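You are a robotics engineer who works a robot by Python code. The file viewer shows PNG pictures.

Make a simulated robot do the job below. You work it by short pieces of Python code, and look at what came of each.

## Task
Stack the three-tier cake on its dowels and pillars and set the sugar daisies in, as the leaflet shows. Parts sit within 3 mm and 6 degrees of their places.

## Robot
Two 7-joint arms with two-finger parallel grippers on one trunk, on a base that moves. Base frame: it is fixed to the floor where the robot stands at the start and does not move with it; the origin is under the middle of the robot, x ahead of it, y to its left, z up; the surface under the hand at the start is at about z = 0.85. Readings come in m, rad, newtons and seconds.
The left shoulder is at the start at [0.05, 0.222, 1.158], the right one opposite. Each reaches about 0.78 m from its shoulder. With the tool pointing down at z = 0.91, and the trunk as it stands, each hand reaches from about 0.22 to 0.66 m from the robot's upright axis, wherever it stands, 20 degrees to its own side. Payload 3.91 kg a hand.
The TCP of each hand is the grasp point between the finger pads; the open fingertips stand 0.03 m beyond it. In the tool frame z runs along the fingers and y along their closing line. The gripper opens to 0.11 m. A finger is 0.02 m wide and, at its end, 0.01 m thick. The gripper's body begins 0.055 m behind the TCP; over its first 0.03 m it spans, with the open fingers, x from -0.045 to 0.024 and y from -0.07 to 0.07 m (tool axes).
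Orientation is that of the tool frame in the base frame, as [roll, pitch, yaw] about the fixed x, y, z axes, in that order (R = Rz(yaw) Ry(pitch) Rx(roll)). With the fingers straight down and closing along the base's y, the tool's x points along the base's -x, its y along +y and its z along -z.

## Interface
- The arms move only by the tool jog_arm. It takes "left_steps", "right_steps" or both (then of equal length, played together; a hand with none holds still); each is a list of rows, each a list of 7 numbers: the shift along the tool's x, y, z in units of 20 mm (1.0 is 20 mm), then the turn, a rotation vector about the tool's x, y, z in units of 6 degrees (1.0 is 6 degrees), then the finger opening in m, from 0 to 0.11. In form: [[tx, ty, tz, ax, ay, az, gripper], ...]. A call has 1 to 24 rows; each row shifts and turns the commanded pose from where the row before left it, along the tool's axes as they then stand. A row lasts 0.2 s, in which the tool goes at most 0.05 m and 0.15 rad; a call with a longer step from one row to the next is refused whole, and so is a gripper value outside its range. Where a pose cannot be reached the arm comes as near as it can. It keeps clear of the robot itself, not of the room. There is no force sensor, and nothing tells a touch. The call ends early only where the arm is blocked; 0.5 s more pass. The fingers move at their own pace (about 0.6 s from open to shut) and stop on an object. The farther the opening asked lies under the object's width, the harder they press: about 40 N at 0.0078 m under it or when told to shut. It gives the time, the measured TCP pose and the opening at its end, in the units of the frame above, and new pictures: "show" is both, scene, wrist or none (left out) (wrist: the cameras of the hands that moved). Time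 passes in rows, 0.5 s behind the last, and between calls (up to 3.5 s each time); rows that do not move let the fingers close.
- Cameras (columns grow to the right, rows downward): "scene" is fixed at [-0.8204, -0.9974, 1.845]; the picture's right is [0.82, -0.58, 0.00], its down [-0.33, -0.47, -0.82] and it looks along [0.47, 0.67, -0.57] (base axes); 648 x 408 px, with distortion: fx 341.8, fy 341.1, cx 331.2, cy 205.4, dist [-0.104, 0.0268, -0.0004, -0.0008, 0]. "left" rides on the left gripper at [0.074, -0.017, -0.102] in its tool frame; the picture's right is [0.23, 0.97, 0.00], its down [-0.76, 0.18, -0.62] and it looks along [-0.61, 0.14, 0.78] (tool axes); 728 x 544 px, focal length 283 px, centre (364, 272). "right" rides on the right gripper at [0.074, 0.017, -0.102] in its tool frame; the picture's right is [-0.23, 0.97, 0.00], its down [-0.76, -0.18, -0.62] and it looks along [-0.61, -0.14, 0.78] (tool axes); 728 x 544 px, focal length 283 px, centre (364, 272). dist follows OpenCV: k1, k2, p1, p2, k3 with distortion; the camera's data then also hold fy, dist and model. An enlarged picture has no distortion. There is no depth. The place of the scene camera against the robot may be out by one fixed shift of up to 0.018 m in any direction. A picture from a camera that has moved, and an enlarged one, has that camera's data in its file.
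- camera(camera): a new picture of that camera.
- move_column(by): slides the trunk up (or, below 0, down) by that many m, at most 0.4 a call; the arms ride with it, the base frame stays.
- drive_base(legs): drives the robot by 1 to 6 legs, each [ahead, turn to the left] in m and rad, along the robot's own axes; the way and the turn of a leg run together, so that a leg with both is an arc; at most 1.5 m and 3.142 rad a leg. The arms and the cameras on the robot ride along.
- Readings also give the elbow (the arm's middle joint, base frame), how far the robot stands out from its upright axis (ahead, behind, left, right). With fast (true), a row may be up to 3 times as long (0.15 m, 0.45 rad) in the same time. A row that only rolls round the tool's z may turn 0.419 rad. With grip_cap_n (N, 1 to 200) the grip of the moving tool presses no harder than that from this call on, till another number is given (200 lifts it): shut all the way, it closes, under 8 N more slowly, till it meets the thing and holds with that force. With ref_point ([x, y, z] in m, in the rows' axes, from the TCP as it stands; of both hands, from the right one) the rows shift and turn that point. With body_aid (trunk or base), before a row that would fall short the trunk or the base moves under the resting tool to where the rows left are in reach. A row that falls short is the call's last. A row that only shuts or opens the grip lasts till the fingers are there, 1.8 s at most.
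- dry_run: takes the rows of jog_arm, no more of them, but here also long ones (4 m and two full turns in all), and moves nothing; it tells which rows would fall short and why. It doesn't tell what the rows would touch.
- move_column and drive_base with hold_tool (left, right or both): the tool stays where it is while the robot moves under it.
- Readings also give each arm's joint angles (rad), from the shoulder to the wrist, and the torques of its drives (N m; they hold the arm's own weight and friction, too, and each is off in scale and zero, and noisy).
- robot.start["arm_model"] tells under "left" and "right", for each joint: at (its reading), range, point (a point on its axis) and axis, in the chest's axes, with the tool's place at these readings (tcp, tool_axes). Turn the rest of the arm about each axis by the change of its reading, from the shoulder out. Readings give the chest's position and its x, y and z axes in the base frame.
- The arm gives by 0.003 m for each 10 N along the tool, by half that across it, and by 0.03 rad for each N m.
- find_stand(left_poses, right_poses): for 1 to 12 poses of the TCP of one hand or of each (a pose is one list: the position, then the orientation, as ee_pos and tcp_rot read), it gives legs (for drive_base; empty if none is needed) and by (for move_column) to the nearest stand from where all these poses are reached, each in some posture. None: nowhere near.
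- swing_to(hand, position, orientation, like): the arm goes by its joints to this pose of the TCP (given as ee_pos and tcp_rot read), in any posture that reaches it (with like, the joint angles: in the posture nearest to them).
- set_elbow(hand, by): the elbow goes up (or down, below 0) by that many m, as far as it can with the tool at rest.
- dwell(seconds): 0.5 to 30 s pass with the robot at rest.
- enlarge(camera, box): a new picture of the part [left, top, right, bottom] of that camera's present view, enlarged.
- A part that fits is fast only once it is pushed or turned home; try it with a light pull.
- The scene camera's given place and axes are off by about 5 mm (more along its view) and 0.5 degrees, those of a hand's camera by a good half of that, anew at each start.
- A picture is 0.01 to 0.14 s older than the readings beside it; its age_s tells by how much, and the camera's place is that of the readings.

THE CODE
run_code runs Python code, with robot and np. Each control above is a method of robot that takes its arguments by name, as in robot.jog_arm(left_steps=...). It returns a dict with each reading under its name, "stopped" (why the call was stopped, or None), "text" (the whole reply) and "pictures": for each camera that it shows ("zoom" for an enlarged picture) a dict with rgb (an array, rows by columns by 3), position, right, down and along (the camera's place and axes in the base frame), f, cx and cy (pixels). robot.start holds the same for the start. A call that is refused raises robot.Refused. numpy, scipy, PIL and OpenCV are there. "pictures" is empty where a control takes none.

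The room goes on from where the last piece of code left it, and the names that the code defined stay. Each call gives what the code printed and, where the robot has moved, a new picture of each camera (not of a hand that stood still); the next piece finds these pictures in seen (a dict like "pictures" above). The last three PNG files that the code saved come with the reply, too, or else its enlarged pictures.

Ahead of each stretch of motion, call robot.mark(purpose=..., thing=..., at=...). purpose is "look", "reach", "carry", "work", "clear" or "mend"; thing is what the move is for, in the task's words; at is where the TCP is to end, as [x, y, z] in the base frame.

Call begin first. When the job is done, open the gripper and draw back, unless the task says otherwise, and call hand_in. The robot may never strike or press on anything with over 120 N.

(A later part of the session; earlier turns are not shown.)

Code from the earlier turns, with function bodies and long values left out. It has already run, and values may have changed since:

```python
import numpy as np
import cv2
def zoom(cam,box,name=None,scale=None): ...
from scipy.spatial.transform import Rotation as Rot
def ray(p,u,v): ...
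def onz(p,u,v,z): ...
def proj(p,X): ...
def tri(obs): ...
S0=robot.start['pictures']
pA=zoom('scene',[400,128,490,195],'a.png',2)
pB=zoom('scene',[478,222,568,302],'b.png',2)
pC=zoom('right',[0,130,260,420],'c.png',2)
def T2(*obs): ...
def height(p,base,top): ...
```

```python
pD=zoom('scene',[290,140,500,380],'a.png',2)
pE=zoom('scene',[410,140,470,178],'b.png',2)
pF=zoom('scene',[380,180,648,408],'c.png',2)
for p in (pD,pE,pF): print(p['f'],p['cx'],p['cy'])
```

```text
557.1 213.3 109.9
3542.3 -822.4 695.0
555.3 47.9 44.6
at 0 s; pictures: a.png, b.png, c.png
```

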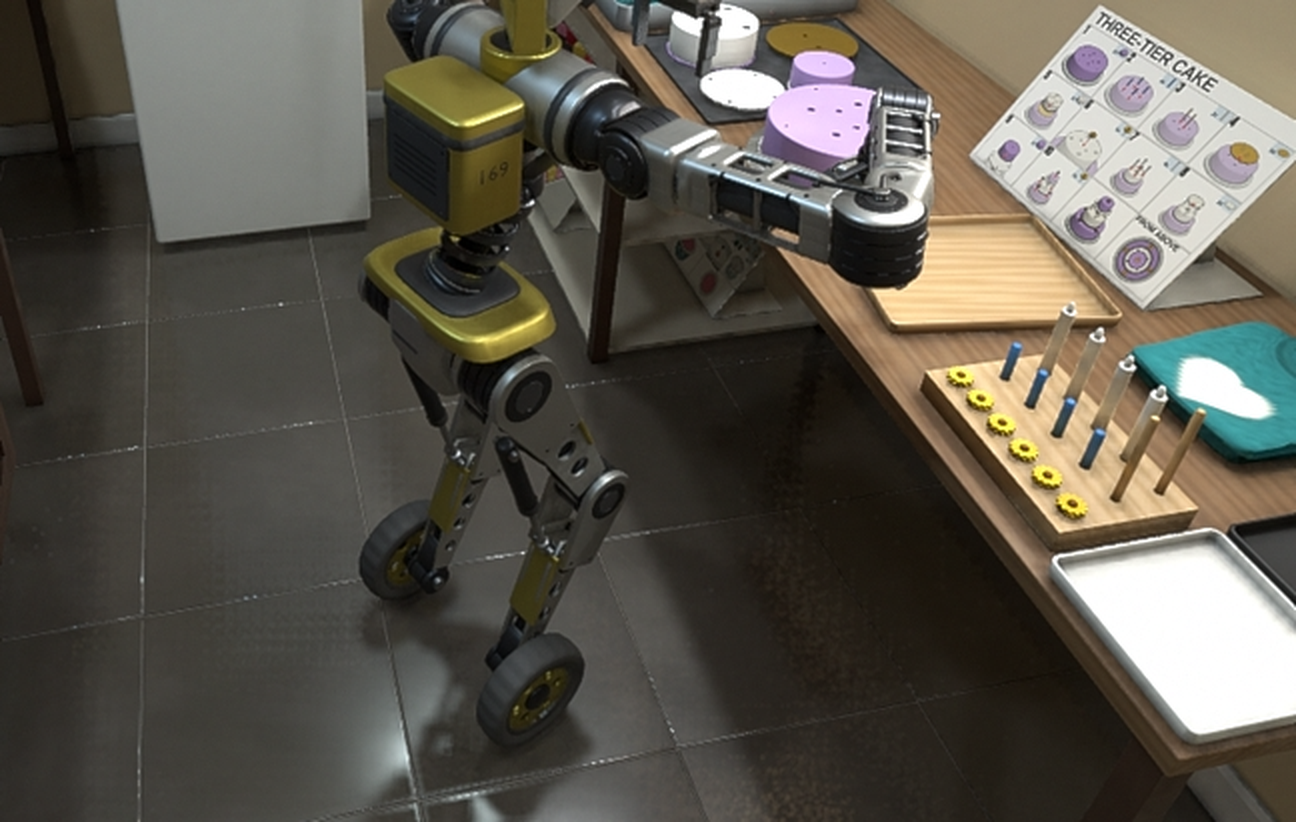

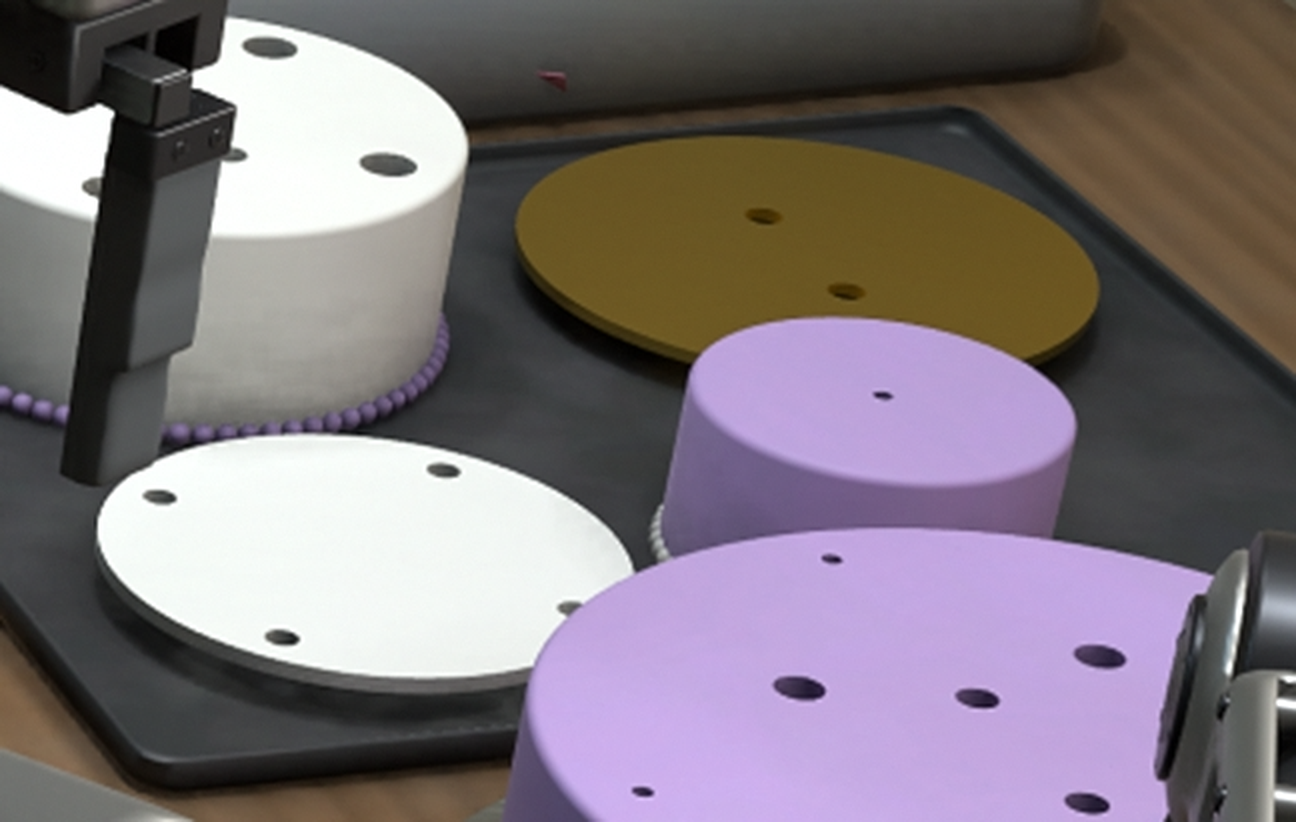

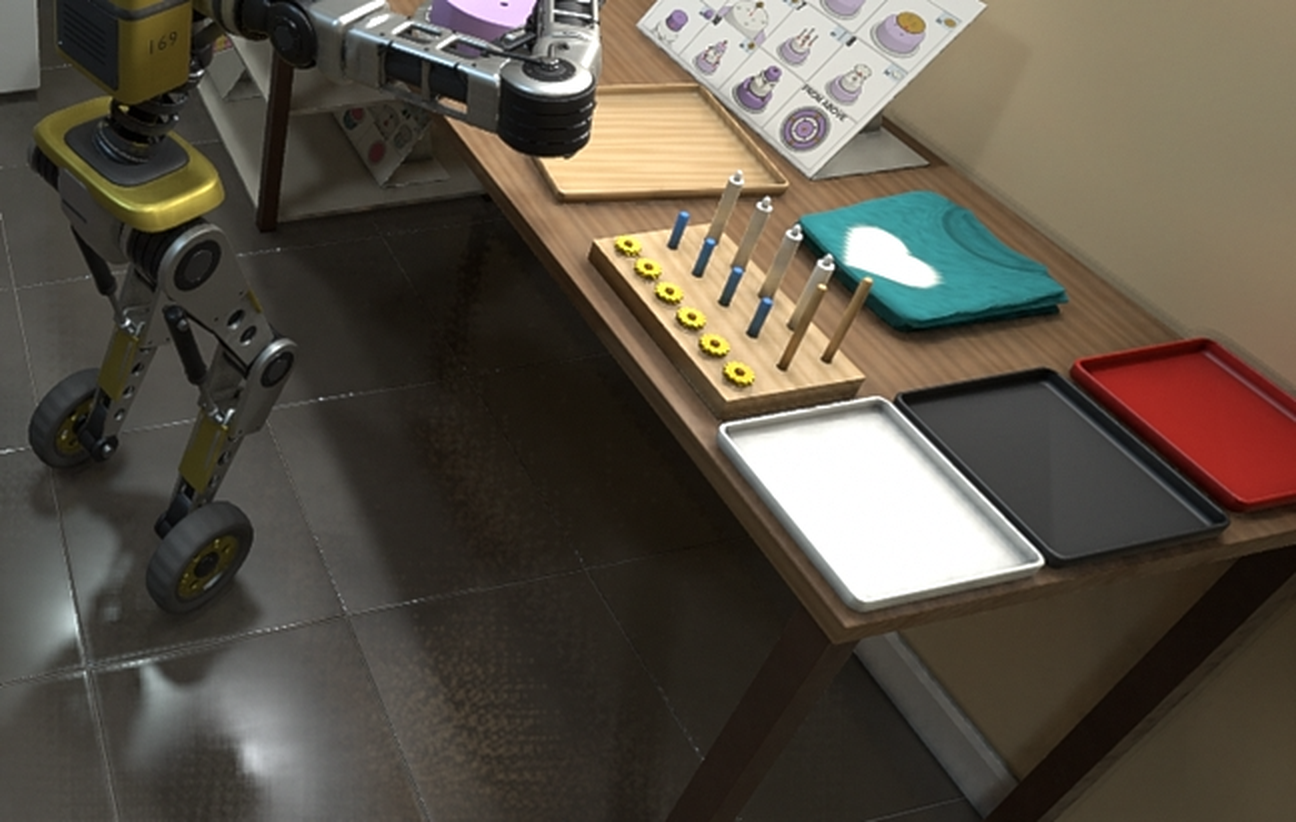

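```python
e1=onz(pF,836/2,642/2,.85); e2=onz(pD,590/2,12/2,.85); e3=onz(pF,445/2,122/2,.85)
print(e1,e2,e3, onz(pA,0,345/2,.85), onz(pA,135/2,528/2,.85))
print('leg',onz(pD,598/2,362/2,0))
TH=np.radians(-24.2); ea=np.array([np.cos(TH),np.sin(TH),0]); eb=np.array([-np.sin(TH),np.cos(TH),0]); ez=np.array([0,0,1.])
def ab(X): X=np.array(X); return np.stack([X@ea,X@eb,X[...,2]],-1)
def W(a,b,z): return a*ea+b*eb+z*ez
print(ab([e1,e2,e3,onz(pA,0,345/2,.85), onz(pA,135/2,528/2,.85),onz(pD,598/2,362/2,0)]))
from scipy.optimize import least_squares
def fitc(p,pts,z,s=2):
    P=np.array([onz(p,u/s,v/s,z) for u,v in pts])[:,:2]
    A=np.c_[2*P,np.ones(len(P))];c=np.linalg.lstsq(A,(P**2).sum(1),rcond=None)[0]
    r=np.sqrt(c[2]+c[0]**2+c[1]**2);return np.array([c[0],c[1],z]),r,np.std(np.linalg.norm(P-c[:2],axis=1))
gold=[(516,228),(600,152),(740,136),(900,160),(1040,218),(1099,290),(1060,345),(600,312)]
plate=[(97,528),(160,458),(300,434),(450,451),(580,510),(400,679),(250,650),(140,595)]
for z in (.86,.87,.88,.89):
    c,r,s=fitc(pE,gold,z);print('gold',c,ab(c),r,s)
    c,r,s=fitc(pE,plate,z);print('plate',c,ab(c),r,s)
beads=[(146,315),(160,345),(200,371),(243,386),(330,398),(400,389),(440,375),(463,345)]
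c,r,s=fitc(pA,beads,.857);print('midbeads',c,ab(c),r,s)
for z in (.915,.92,.925,.93):
    c,r,s=fitc(pA,[(162,208),(180,245),(240,276),(360,285),(440,272),(478,238),(450,192),(380,165)],z);print('midtop',c,ab(c),r,s)
for z in (.9,.91,.92):
    c,r,s=fitc(pE,[(688,385),(740,332),(840,316),(960,335),(1050,381),(1077,425),(1030,470),(930,486),(800,465),(720,428)],z);print('top',c,ab(c),r,s, 'bead left',proj(pE,[c*[1,1,0]+[0,0,.857]+(r+.003)*np.array([np.cos(t),np.sin(t),0]) for t in np.radians([110,125,140,155])])*2)
```

```text
[ 0.0473 -0.9437  0.85  ] [0.7421 0.6036 0.85  ] [ 0.386  -0.2041  0.85  ] [0.6649 0.4082 0.85  ] [0.5768 0.2186 0.85  ]
leg [0.7037 0.4271 0.    ]
[[ 0.43   -0.8414  0.85  ]
 [ 0.4295  0.8548  0.85  ]
 [ 0.4358 -0.0279  0.85  ]
 [ 0.4391  0.6449  0.85  ]
 [ 0.4365  0.4358  0.85  ]
 [ 0.4668  0.678   0.    ]]
gold [0.9956 0.2243 0.86  ] [0.8162 0.6128 0.86  ] 0.08761735491367888 0.0010673192337739645
plate [0.7286 0.1697 0.86  ] [0.595  0.4534 0.86  ] 0.0758162372320267 0.0005424700573505739
gold [0.9772 0.2119 0.87  ] [0.8045 0.5939 0.87  ] 0.08672783862014598 0.001056483505512292
plate [0.7128 0.1579 0.87  ] [0.5855 0.4362 0.87  ] 0.07504652923982309 0.0005369627471236793
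gold [0.9588 0.1995 0.88  ] [0.7927 0.575  0.88  ] 0.08583832232660588 0.001045647777250711
plate [0.6971 0.146  0.88  ] [0.576  0.4189 0.88  ] 0.07427682124762262 0.0005314554368967838
gold [0.9403 0.1871 0.89  ] [0.781  0.5562 0.89  ] 0.0849488060330595 0.0010348120489890036
plate [0.6814 0.1342 0.89  ] [0.5665 0.4017 0.89  ] 0.07350711325541809 0.0005259481266698635
midbeads [0.8053 0.3193 0.857 ] [0.6037 0.6213 0.857 ] 0.08484484649437023 0.0007157096590162573
midtop [0.8144 0.329  0.915 ] [0.608 0.634 0.915] 0.08581556303645817 0.002557711974913177
midtop [0.8056 0.3219 0.92  ] [0.6029 0.6239 0.92  ] 0.08535418904163754 0.0025439608352631157
midtop [0.7968 0.3148 0.925 ] [0.5978 0.6138 0.925 ] 0.08489281504681334 0.0025302096956130106
midtop [0.7881 0.3076 0.93  ] [0.5927 0.6036 0.93  ] 0.08443144105199966 0.00251645855596298
top [0.8619 0.0989 0.9   ] [0.7456 0.4435 0.9   ] 0.054422775187623416 0.0007101316548827267 bead left [[661.8007 479.1065]
 [650.7974 499.9073]
 [653.2822 523.0134]
 [669.3147 546.8976]]
top [0.8441 0.0872 0.91  ] [0.7341 0.4256 0.91  ] 0.053846872804692865 0.0007026170341961291 bead left [[655.1647 510.5182]
 [644.1523 531.4336]
 [646.5934 554.6665]
 [662.5494 578.6813]]
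top [0.8263 0.0756 0.92  ] [0.7226 0.4077 0.92  ] 0.05327097042175486 0.0006951024135095415 bead left [[648.424  542.4253]
 [637.4025 563.4565]
 [639.7995 586.8174]
 [655.678  610.9638]]
at 0 s; pictures: none, as the robot has not moved
```

```python
AM=robot.start['arm_model']
def fk(side,q,all=False):
    m=AM[side];R=np.eye(3);t=np.zeros(3);pts=[];axs=[]
    for i in range(7):
        ax=np.array(m['axis'][i]);ax=ax/np.linalg.norm(ax);pt=np.array(m['point'][i])
        pts.append(R@pt+t);axs.append(R@ax)
        Ri=Rot.from_rotvec(ax*(q[i]-m['at'][i])).as_matrix()
        t=t+R@(pt-Ri@pt);R=R@Ri
    p=R@np.array(m['tcp'])+t;Rt=R@np.array(m['tool_axes']).T
    return (p,Rt,np.array(pts),np.array(axs)) if all else (p,Rt)
def Rz(a): return Rot.from_euler('z',a).as_matrix()
def Rtool(yaw,tilt=0,roll=0):
    # yaw (deg, base): horizontal direction the hand faces (away from its camera); tilt: fingers lean toward that direction
    R0=np.array([[-1,0,0],[0,1,0],[0,0,-1.]])
    return Rz(np.radians(yaw))@Rot.from_euler('y',-np.radians(tilt)).as_matrix()@R0@Rz(np.radians(roll))
def ik(side,p,R,stand,q0,w=0.003):
    x,y,h,zc=stand
    Rb=Rz(h);pl=Rb.T@(np.array(p)-[x,y,zc]);Rl=Rb.T@R
    lo,hi=np.array(AM[side]['range']).T
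    def f(q):
        a,b=fk(side,q);return np.r_[a-pl,0.2*Rot.from_matrix(b@Rl.T).as_rotvec(),w*(q-q0)]
    s=least_squares(f,np.clip(q0,lo+.06,hi-.06),bounds=(lo+.05,hi-.05))
    a,b,pts,_=fk(side,s.x,True)
    return s.x,np.linalg.norm(s.fun[:6]),Rb@pts[3]+[x,y,zc]
qR=np.array(robot.start['right_joint angles']);qL=np.array(robot.start['left_joint angles'])
for (a,b,h) in [(0.22,0.04,-20),(0.22,0.06,-12),(0.2,0.05,-15)]:
    P=W(a,b,0);st=(P[0],P[1],np.radians(h),1.22);print('stand',st)
    for n,pp,yaw in [('b0',W(.575,-.367,.95),-24),('b3',W(.575,-.518,.95),-24),('b3',W(.575,-.518,.95),50),('w1',W(.63,-.568,1.01),-24),('w1up',W(.63,-.568,1.15),-24),('d5',W(.513,-.573,.915),-24),('cake',W(.68,.21,.96),-24),('cake',W(.68,.21,.96),10),('cake',W(.68,.21,1.15),10),('cakeD',W(.66,.26,.97),66),('cakeD',W(.74,.16,.97),66),('top',W(.64,.166,1.2),10)]:
        q,e,el=ik('right',pp,Rtool(yaw),st,qR);print(n,yaw,q.round(2),round(e,4),ab(el).round(2))
```

```text
stand (np.float64(0.21706334691156298), np.float64(-0.053698262798255084), np.float64(-0.3490658503988659), 1.22)
b0 -24 [-0.06  1.69 -0.3   1.98  1.53 -1.19  0.47] 0.0001 [ 0.33 -0.47  1.25]
b3 -24 [ 0.06  1.77 -0.57  1.51  1.83 -1.09 -0.11] 0.0001 [ 0.32 -0.47  1.27]
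b3 50 [ 0.1   1.76 -0.59  1.51  1.81 -1.1  -1.4 ] 0.0002 [ 0.32 -0.47  1.27]
w1 -24 [ 0.56  1.33 -0.31  1.1   1.27 -1.71 -0.32] 0.0003 [ 0.36 -0.46  1.17]
w1up -24 [-0.4   1.95  0.25  1.    1.95 -1.62 -0.37] 0.0003 [ 0.37 -0.45  1.32]
d5 -24 [ 0.13  1.83 -0.93  1.42  2.05 -0.87 -0.4 ] 0.0002 [ 0.31 -0.47  1.28]
cake -24 [-1.1   2.52  0.98  2.07  1.71 -0.58  1.41] 0.2354 [ 0.53 -0.32  1.32]
cake 10 [-1.1   2.52  0.98  2.08  1.71 -0.58  0.81] 0.2354 [ 0.53 -0.32  1.32]
cake 10 [ 1.74 -0.35 -1.32  0.7   1.53 -1.81  0.55] 0.0015 [ 0.54 -0.04  1.27]
cakeD 66 [-1.1   2.52  1.03  2.12  1.7  -0.56 -0.1 ] 0.2673 [ 0.53 -0.32  1.32]
cakeD 66 [-1.1   2.52  0.95  1.95  1.76 -0.62 -0.31] 0.2107 [ 0.53 -0.32  1.32]
top 10 [-1.1   2.52  1.5   1.95  1.97 -1.11  0.81] 0.1566 [ 0.52 -0.32  1.33]
stand (np.float64(0.22526180758839442), np.float64(-0.03545586047480963), np.float64(-0.20943951023931956), 1.22)
b0 -24 [ 0.19  2.01 -0.86  2.    1.77 -0.83  0.33] 0.0001 [ 0.37 -0.42  1.33]
b3 -24 [ 0.31  1.94 -1.08  1.48  2.1  -0.91 -0.32] 0.0002 [ 0.36 -0.43  1.31]
b3 50 [ 0.4   1.92 -1.13  1.48  2.04 -0.95 -1.59] 0.0003 [ 0.35 -0.43  1.3 ]
w1 -24 [ 0.2   1.77 -0.64  1.06  1.96 -1.3  -0.44] 0.0001 [ 0.38 -0.43  1.27]
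w1up -24 [ 0.24  1.78 -0.15  0.95  1.69 -1.76 -0.44] 0.0001 [ 0.38 -0.43  1.28]
d5 -24 [ 0.39  1.91 -1.4   1.34  2.31 -0.8  -0.64] 0.0003 [ 0.35 -0.43  1.3 ]
cake -24 [-1.1   2.52  0.93  2.01  1.74 -0.66  1.45] 0.1754 [ 0.57 -0.26  1.32]
cake 10 [-1.1   2.52  0.93  2.01  1.74 -0.66  0.86] 0.1754 [ 0.57 -0.26  1.32]
cake 10 [-1.1   2.52  1.35  1.87  1.92 -1.08  0.82] 0.1382 [ 0.57 -0.25  1.33]
cakeD 66 [-1.1   2.52  0.98  2.05  1.73 -0.63 -0.05] 0.2073 [ 0.57 -0.26  1.32]
cakeD 66 [-1.1   2.52  0.89  1.87  1.8  -0.71 -0.28] 0.1487 [ 0.57 -0.26  1.32]
top 10 [-1.1   2.52  1.52  1.87  1.98 -1.32  0.87] 0.102 [ 0.57 -0.25  1.33]
stand (np.float64(0.20292017492653325), np.float64(-0.0363786009597009), np.float64(-0.2617993877991494), 1.22)
b0 -24 [ 0.07  1.85 -0.58  1.94  1.68 -1.01  0.4 ] 0.0001 [ 0.34 -0.44  1.29]
b3 -24 [ 0.15  1.83 -0.78  1.44  1.97 -1.02 -0.21] 0.0001 [ 0.34 -0.45  1.29]
b3 50 [ 0.21  1.82 -0.82  1.44  1.94 -1.04 -1.49] 0.0002 [ 0.33 -0.45  1.28]
w1 -24 [ 0.41  1.42 -0.23  1.    1.36 -1.64 -0.37] 0.0004 [ 0.37 -0.45  1.18]
w1up -24 [-0.31  1.89  0.19  0.89  1.89 -1.66 -0.43] 0.0003 [ 0.38 -0.43  1.31]
d5 -24 [ 0.22  1.86 -1.11  1.34  2.19 -0.85 -0.51] 0.0002 [ 0.33 -0.45  1.29]
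cake -24 [-1.1   2.52  0.94  2.    1.74 -0.62  1.4 ] 0.2039 [ 0.54 -0.28  1.32]
cake 10 [-1.1   2.52  0.94  2.    1.74 -0.62  0.81] 0.2039 [ 0.54 -0.28  1.32]
cake 10 [ 1.6  -0.25 -1.04  0.8   1.21 -1.96  0.55] 0.0003 [ 0.55 -0.03  1.24]
cakeD 66 [-1.1   2.52  0.99  2.04  1.73 -0.6  -0.11] 0.2351 [ 0.54 -0.28  1.32]
cakeD 66 [-1.1   2.52  0.91  1.87  1.8  -0.67 -0.32] 0.1799 [ 0.54 -0.28  1.32]
top 10 [-1.1   2.52  1.49  1.87  1.96 -1.22  0.81] 0.1274 [ 0.53 -0.28  1.33]
at 0 s; pictures: none, as the robot has not moved
```

```python
qN=np.array([1.8,0.6,-1.4,1.3,1.45,-1.5,0.2])
for (a,b,h) in [(0.22,0.04,-20),(0.22,0.06,-12),(0.22,0.04,-12),(0.23,0.05,-16)]:
    P=W(a,b,0);st=(P[0],P[1],np.radians(h),1.22);print('stand',np.array(st))
    for n,pp,yaw in [('b0',W(.575,-.367,.95),-24),('b3',W(.575,-.518,.95),-24),('b3',W(.575,-.518,.95),50),('w1',W(.63,-.568,1.01),-24),('w1up',W(.63,-.568,1.15),-24),('d5',W(.513,-.573,.915),-24),('cake',W(.68,.21,.96),10),('cake',W(.68,.21,1.15),10),('cakeD',W(.66,.26,.97),66),('cakeD',W(.74,.16,.97),66),('top',W(.64,.166,1.2),10)]:
        q,e,el=ik('right',pp,Rtool(yaw),st,qN);print(n,yaw,q.round(2),round(e,4),ab(el).round(2))
```

```text
stand [ 0.2171 -0.0537 -0.3491  1.22  ]
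b0 -24 [ 1.46  1.6  -1.74  1.98  1.46 -1.31  0.46] 0.0001 [ 0.32 -0.47  1.22]
b3 -24 [ 1.49  1.66 -1.76  1.51  1.59 -1.3  -0.08] 0.0001 [ 0.3  -0.48  1.22]
b3 50 [ 1.49  1.66 -1.76  1.51  1.59 -1.3  -1.37] 0.0001 [ 0.3  -0.48  1.22]
w1 -24 [ 1.54  1.46 -1.6   1.1   1.6  -1.51 -0.29] 0.0 [ 0.36 -0.47  1.22]
w1up -24 [ 1.84  1.38 -1.45  1.    1.4  -1.93 -0.34] 0.0 [ 0.38 -0.46  1.24]
d5 -24 [ 1.49  1.78 -1.9   1.42  1.65 -1.17 -0.3 ] 0.0001 [ 0.27 -0.48  1.22]
cake 10 [ 1.41 -0.32 -1.58  0.78  1.43 -1.49  0.58] 0.0001 [ 0.55 -0.05  1.18]
cake 10 [ 1.8  -0.35 -1.45  0.68  1.68 -1.76  0.53] 0.0004 [ 0.54 -0.04  1.28]
cakeD 66 [ 1.42 -0.35 -1.57  0.85  1.43 -1.44 -0.3 ] 0.022 [ 0.55 -0.04  1.18]
cakeD 66 [ 1.44 -0.25 -1.56  0.64  1.46 -1.5  -0.61] 0.0003 [ 0.56 -0.06  1.18]
top 10 [ 1.88 -0.13 -1.39  1.09  1.78 -1.83  0.75] 0.0001 [ 0.56 -0.1   1.31]
stand [ 0.2253 -0.0355 -0.2094  1.22  ]
b0 -24 [ 1.49  1.87 -1.79  2.    1.47 -1.29  0.35] 0.0001 [ 0.31 -0.44  1.22]
b3 -24 [ 1.56  1.88 -1.83  1.48  1.6  -1.3  -0.2 ] 0.0001 [ 0.31 -0.44  1.22]
b3 50 [ 1.57  1.88 -1.83  1.48  1.6  -1.31 -1.49] 0.0001 [ 0.31 -0.44  1.22]
w1 -24 [ 1.59  1.66 -1.67  1.06  1.6  -1.51 -0.4 ] 0.0001 [ 0.37 -0.44  1.22]
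w1up -24 [ 1.53  1.58 -1.03  0.98  1.28 -1.96 -0.45] 0.0043 [ 0.39 -0.43  1.23]
d5 -24 [ 1.61  1.98 -1.98  1.34  1.64 -1.2  -0.44] 0.0001 [ 0.28 -0.44  1.21]
cake 10 [ 1.42  0.   -1.59  1.14  1.44 -1.49  0.76] 0.0 [ 0.6  -0.07  1.18]
cake 10 [ 1.77 -0.02 -1.44  1.08  1.68 -1.77  0.74] 0.0 [ 0.59 -0.06  1.28]
cakeD 66 [ 1.44 -0.17 -1.6   0.98  1.47 -1.5  -0.21] 0.0001 [ 0.58 -0.02  1.18]
cakeD 66 [ 1.45  0.11 -1.58  1.05  1.48 -1.49 -0.41] 0.0001 [ 0.61 -0.1   1.18]
top 10 [ 1.88  0.14 -1.42  1.36  1.84 -1.82  0.89] 0.0 [ 0.6  -0.11  1.31]
stand [ 0.2171 -0.0537 -0.2094  1.22  ]
b0 -24 [ 1.49  1.85 -1.79  2.05  1.45 -1.29  0.43] 0.0001 [ 0.32 -0.46  1.22]
b3 -24 [ 1.55  1.9  -1.82  1.56  1.58 -1.3  -0.12] 0.0001 [ 0.3  -0.46  1.22]
b3 50 [ 1.55  1.9  -1.82  1.56  1.58 -1.3  -1.42] 0.0001 [ 0.3  -0.46  1.22]
w1 -24 [ 1.6   1.69 -1.67  1.17  1.59 -1.51 -0.31] 0.0001 [ 0.36 -0.46  1.22]
w1up -24 [ 1.23  1.62 -0.79  1.09  1.37 -1.96 -0.36] 0.0014 [ 0.38 -0.46  1.23]
d5 -24 [ 1.59  2.   -1.97  1.44  1.61 -1.19 -0.36] 0.0001 [ 0.27 -0.46  1.21]
cake 10 [ 1.42 -0.07 -1.58  1.04  1.44 -1.49  0.73] 0.0 [ 0.59 -0.06  1.17]
cake 10 [ 1.76 -0.1  -1.43  0.97  1.66 -1.78  0.71] 0.0001 [ 0.59 -0.06  1.28]
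cakeD 66 [ 1.44 -0.26 -1.59  0.84  1.46 -1.5  -0.26] 0.0001 [ 0.57 -0.01  1.18]
cakeD 66 [ 1.45  0.03 -1.58  0.96  1.48 -1.49 -0.43] 0.0001 [ 0.6  -0.09  1.18]
top 10 [ 1.88  0.07 -1.42  1.27  1.82 -1.82  0.87] 0.0 [ 0.59 -0.11  1.31]
stand [ 0.2303 -0.0487 -0.2793  1.22  ]
b0 -24 [ 1.48  1.77 -1.78  2.03  1.45 -1.3   0.41] 0.0001 [ 0.31 -0.46  1.22]
b3 -24 [ 1.53  1.81 -1.81  1.53  1.59 -1.3  -0.14] 0.0001 [ 0.3  -0.46  1.22]
b3 50 [ 1.53  1.81 -1.81  1.53  1.59 -1.3  -1.43] 0.0001 [ 0.3  -0.46  1.22]
w1 -24 [ 1.57  1.6  -1.65  1.13  1.6  -1.5  -0.33] 0.0 [ 0.36 -0.46  1.22]
w1up -24 [ 1.95  1.51 -1.51  1.03  1.35 -1.96 -0.38] 0.0002 [ 0.39 -0.45  1.24]
d5 -24 [ 1.56  1.91 -1.95  1.41  1.64 -1.18 -0.37] 0.0001 [ 0.27 -0.46  1.21]
cake 10 [ 1.42 -0.13 -1.59  1.03  1.44 -1.49  0.72] 0.0001 [ 0.59 -0.06  1.17]
cake 10 [ 1.77 -0.16 -1.43  0.96  1.67 -1.77  0.69] 0.0001 [ 0.58 -0.06  1.28]
cakeD 66 [ 1.44 -0.32 -1.59  0.84  1.46 -1.5  -0.27] 0.0001 [ 0.57 -0.01  1.18]
cakeD 66 [ 1.45 -0.04 -1.58  0.94  1.48 -1.49 -0.45] 0.0001 [ 0.6  -0.09  1.18]
top 10 [ 1.88  0.02 -1.41  1.27  1.83 -1.82  0.86] 0.0 [ 0.59 -0.11  1.32]
at 0 s; pictures: none, as the robot has not moved
```

```python
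ST=dict(robot.start)
def upd(r):
    for k,v in r.items():
        if k not in('pictures','text'): ST[k]=v
    return r
def pose(side,r=None):
    r=r or ST
    return np.array(r[side+'_ee_pos']),Rot.from_euler('xyz',r[side+'_tcp_rot']).as_matrix()
def camtool(side,p,r=None):
    P,R=pose(side,r);return R.T@(p['position']-P),R.T@np.array([p['right'],p['down'],p['along']]).T
def brief(r):
    print('t',r['t'],'stopped',r['stopped'],'base',r['robot x, y, heading'],'chest',r['chest position'])
    for s in('left','right'):
        P,R=pose(s,r);print(s,'ab',ab(P),'xyz',P,'rpy',np.round(np.degrees(r[s+'_tcp_rot']),1),'gap',r[s+'_finger_gap'],'q',np.round(r[s+'_joint angles'],2))
for s in('left','right'): print(camtool(s,S0[s]))
robot.mark(purpose='reach',thing='blue dowel',at=[0.434,-0.472,1.075])
r=upd(robot.move_column(by=0.072));brief(r)
r=upd(robot.drive_base(legs=[[0.232,-0.27]]));brief(r);print(r['text'])
```

```text
(array([ 0.0744, -0.0155, -0.1032]), array([[ 0.2268, -0.7623, -0.6062],
       [ 0.974 ,  0.1768,  0.142 ],
       [-0.0011, -0.6226,  0.7825]]))
(array([ 0.0744,  0.0175, -0.1028]), array([[-0.2281, -0.7601, -0.6082],
       [ 0.9737, -0.1781, -0.1425],
       [-0.0001, -0.6248,  0.7808]]))
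t 1.4 stopped None base [-0.0025, -0.0047, -0.004] chest [-0.0003, -0.0011, 1.23]
left ab [0.2703 0.0747 1.2435] xyz [ 0.2772 -0.0427  1.2435] rpy [-180.     0.  -179.9] gap 0.11 q [ 2.05  0.11 -1.32  1.76 -1.04  1.75 -1.38]
right ab [ 0.4397 -0.208   1.0717] xyz [ 0.3158 -0.37    1.0717] rpy [-180.    -0.1 -180. ] gap 0.1104 q [ 0.06  1.7  -0.02  2.18  1.7  -1.53  0.61]
t 3.5 stopped None base [0.2312, -0.0309, -0.27] chest [0.2282, -0.0321, 1.2302]
left ab [0.5014 0.065  1.2453] xyz [ 0.484  -0.1463  1.2453] rpy [-179.9   -0.1  164.6] gap 0.11 q [ 2.05  0.11 -1.31  1.76 -1.04  1.76 -1.38]
right ab [ 0.5904 -0.2541  1.072 ] xyz [ 0.4344 -0.4738  1.072 ] rpy [179.9   0.  164.3] gap 0.1104 q [ 0.07  1.7  -0.03  2.18  1.7  -1.54  0.6 ]
t: 3.5
left_ee_pos: [0.484, -0.1463, 1.2453]
left_tcp_rot: [-3.14, -0.001, 2.872]
left_finger_gap: 0.11
left_joint angles: [2.046, 0.113, -1.314, 1.763, -1.038, 1.756, -1.379]
left_joint torques: [10.57, 2.24, 4.65, -2.91, 0.03, 0.0, 0.0]
left_elbow: [0.5952, 0.114, 1.3729]
right_ee_pos: [0.4344, -0.4738, 1.072]
right_tcp_rot: [3.14, 0.0, 2.868]
right_finger_gap: 0.1104
right_joint angles: [0.073, 1.698, -0.028, 2.182, 1.702, -1.536, 0.604]
right_joint torques: [6.17, 8.93, 4.55, -0.38, 0.04, 0.03, -0.08]
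right_elbow: [0.1523, -0.5501, 1.2689]
trunk travel left (down, up): [-0.473, 0.01]
robot x, y, heading: [0.2312, -0.0309, -0.27]
stands out: [0.379, 0.293, 0.293, 0.584]
chest position: [0.2282, -0.0321, 1.2302]
chest axes: [[0.9635, -0.2677, -0.0004], [0.2677, 0.9635, 0.0002], [0.0004, -0.0003, 1.0]]
at 3 s; pictures: scene, right, left
```

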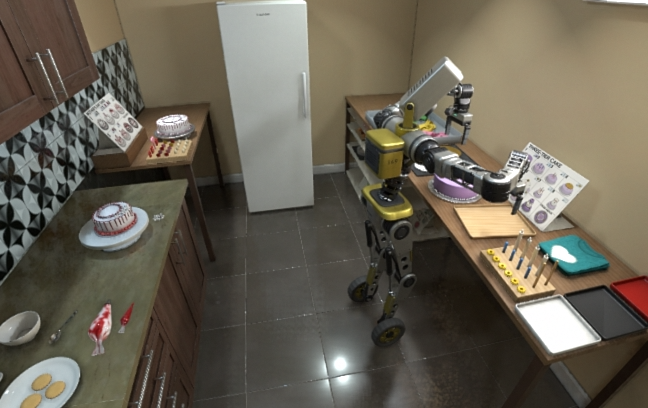

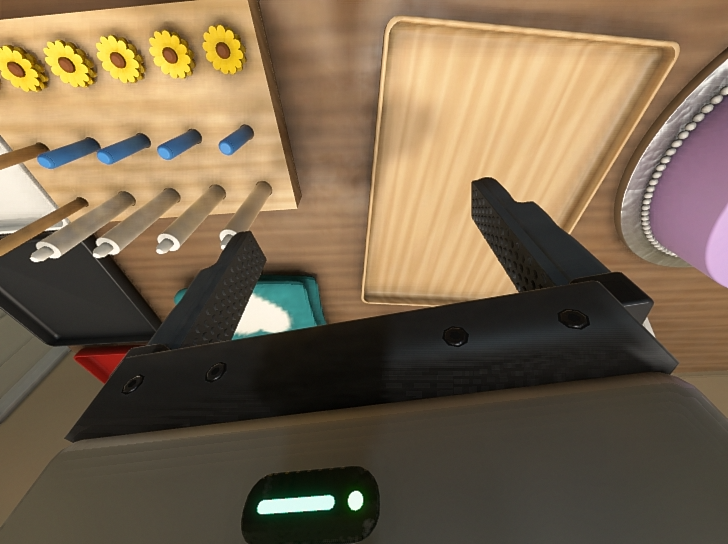

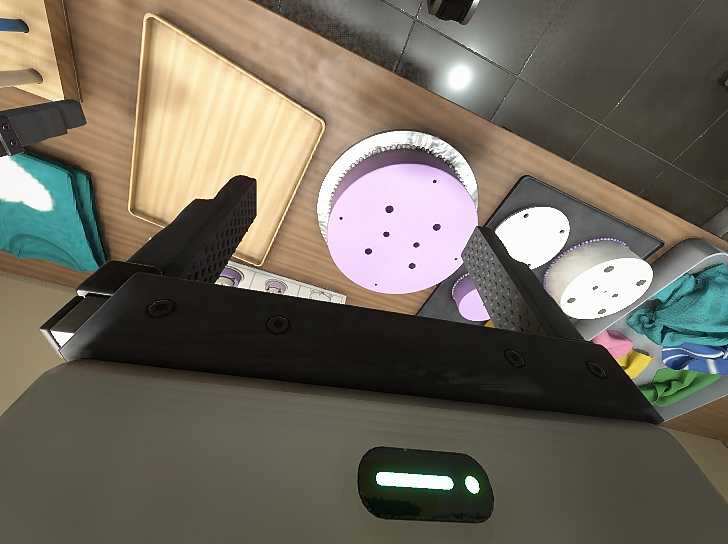

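```python
for s in('left','right'): print(camtool(s,seen[s])); print(seen[s]['position'])
L1=zoom('left',[310,120,490,300],'a.png',2)
L1b=zoom('left',[440,170,670,340],'b.png',2)
R1=zoom('right',[0,10,300,280],'c.png',2)
S1=dict(seen)
for p in (L1,L1b,R1): print(p['f'],p['cx'],p['cy'],p['position'])
```

```text
(array([ 0.0741, -0.0174, -0.102 ]), array([[ 0.227 , -0.7603, -0.6086],
       [ 0.9739,  0.1775,  0.1415],
       [ 0.0005, -0.6247,  0.7808]]))
[ 0.4081 -0.1432  1.3474]
(array([ 0.0754,  0.0173, -0.1026]), array([[-0.2262, -0.7629, -0.6057],
       [ 0.9741, -0.1756, -0.1424],
       [ 0.0024, -0.6222,  0.7829]]))
[ 0.3664 -0.4369  1.1746]
855.1 255.2 459.4 [ 0.4081 -0.1432  1.3474]
895.6 -240.6 325.8 [ 0.4081 -0.1432  1.3474]
570.1 733.4 527.9 [ 0.3664 -0.4369  1.1746]
at 3 s; pictures: a.png, b.png, c.png
```

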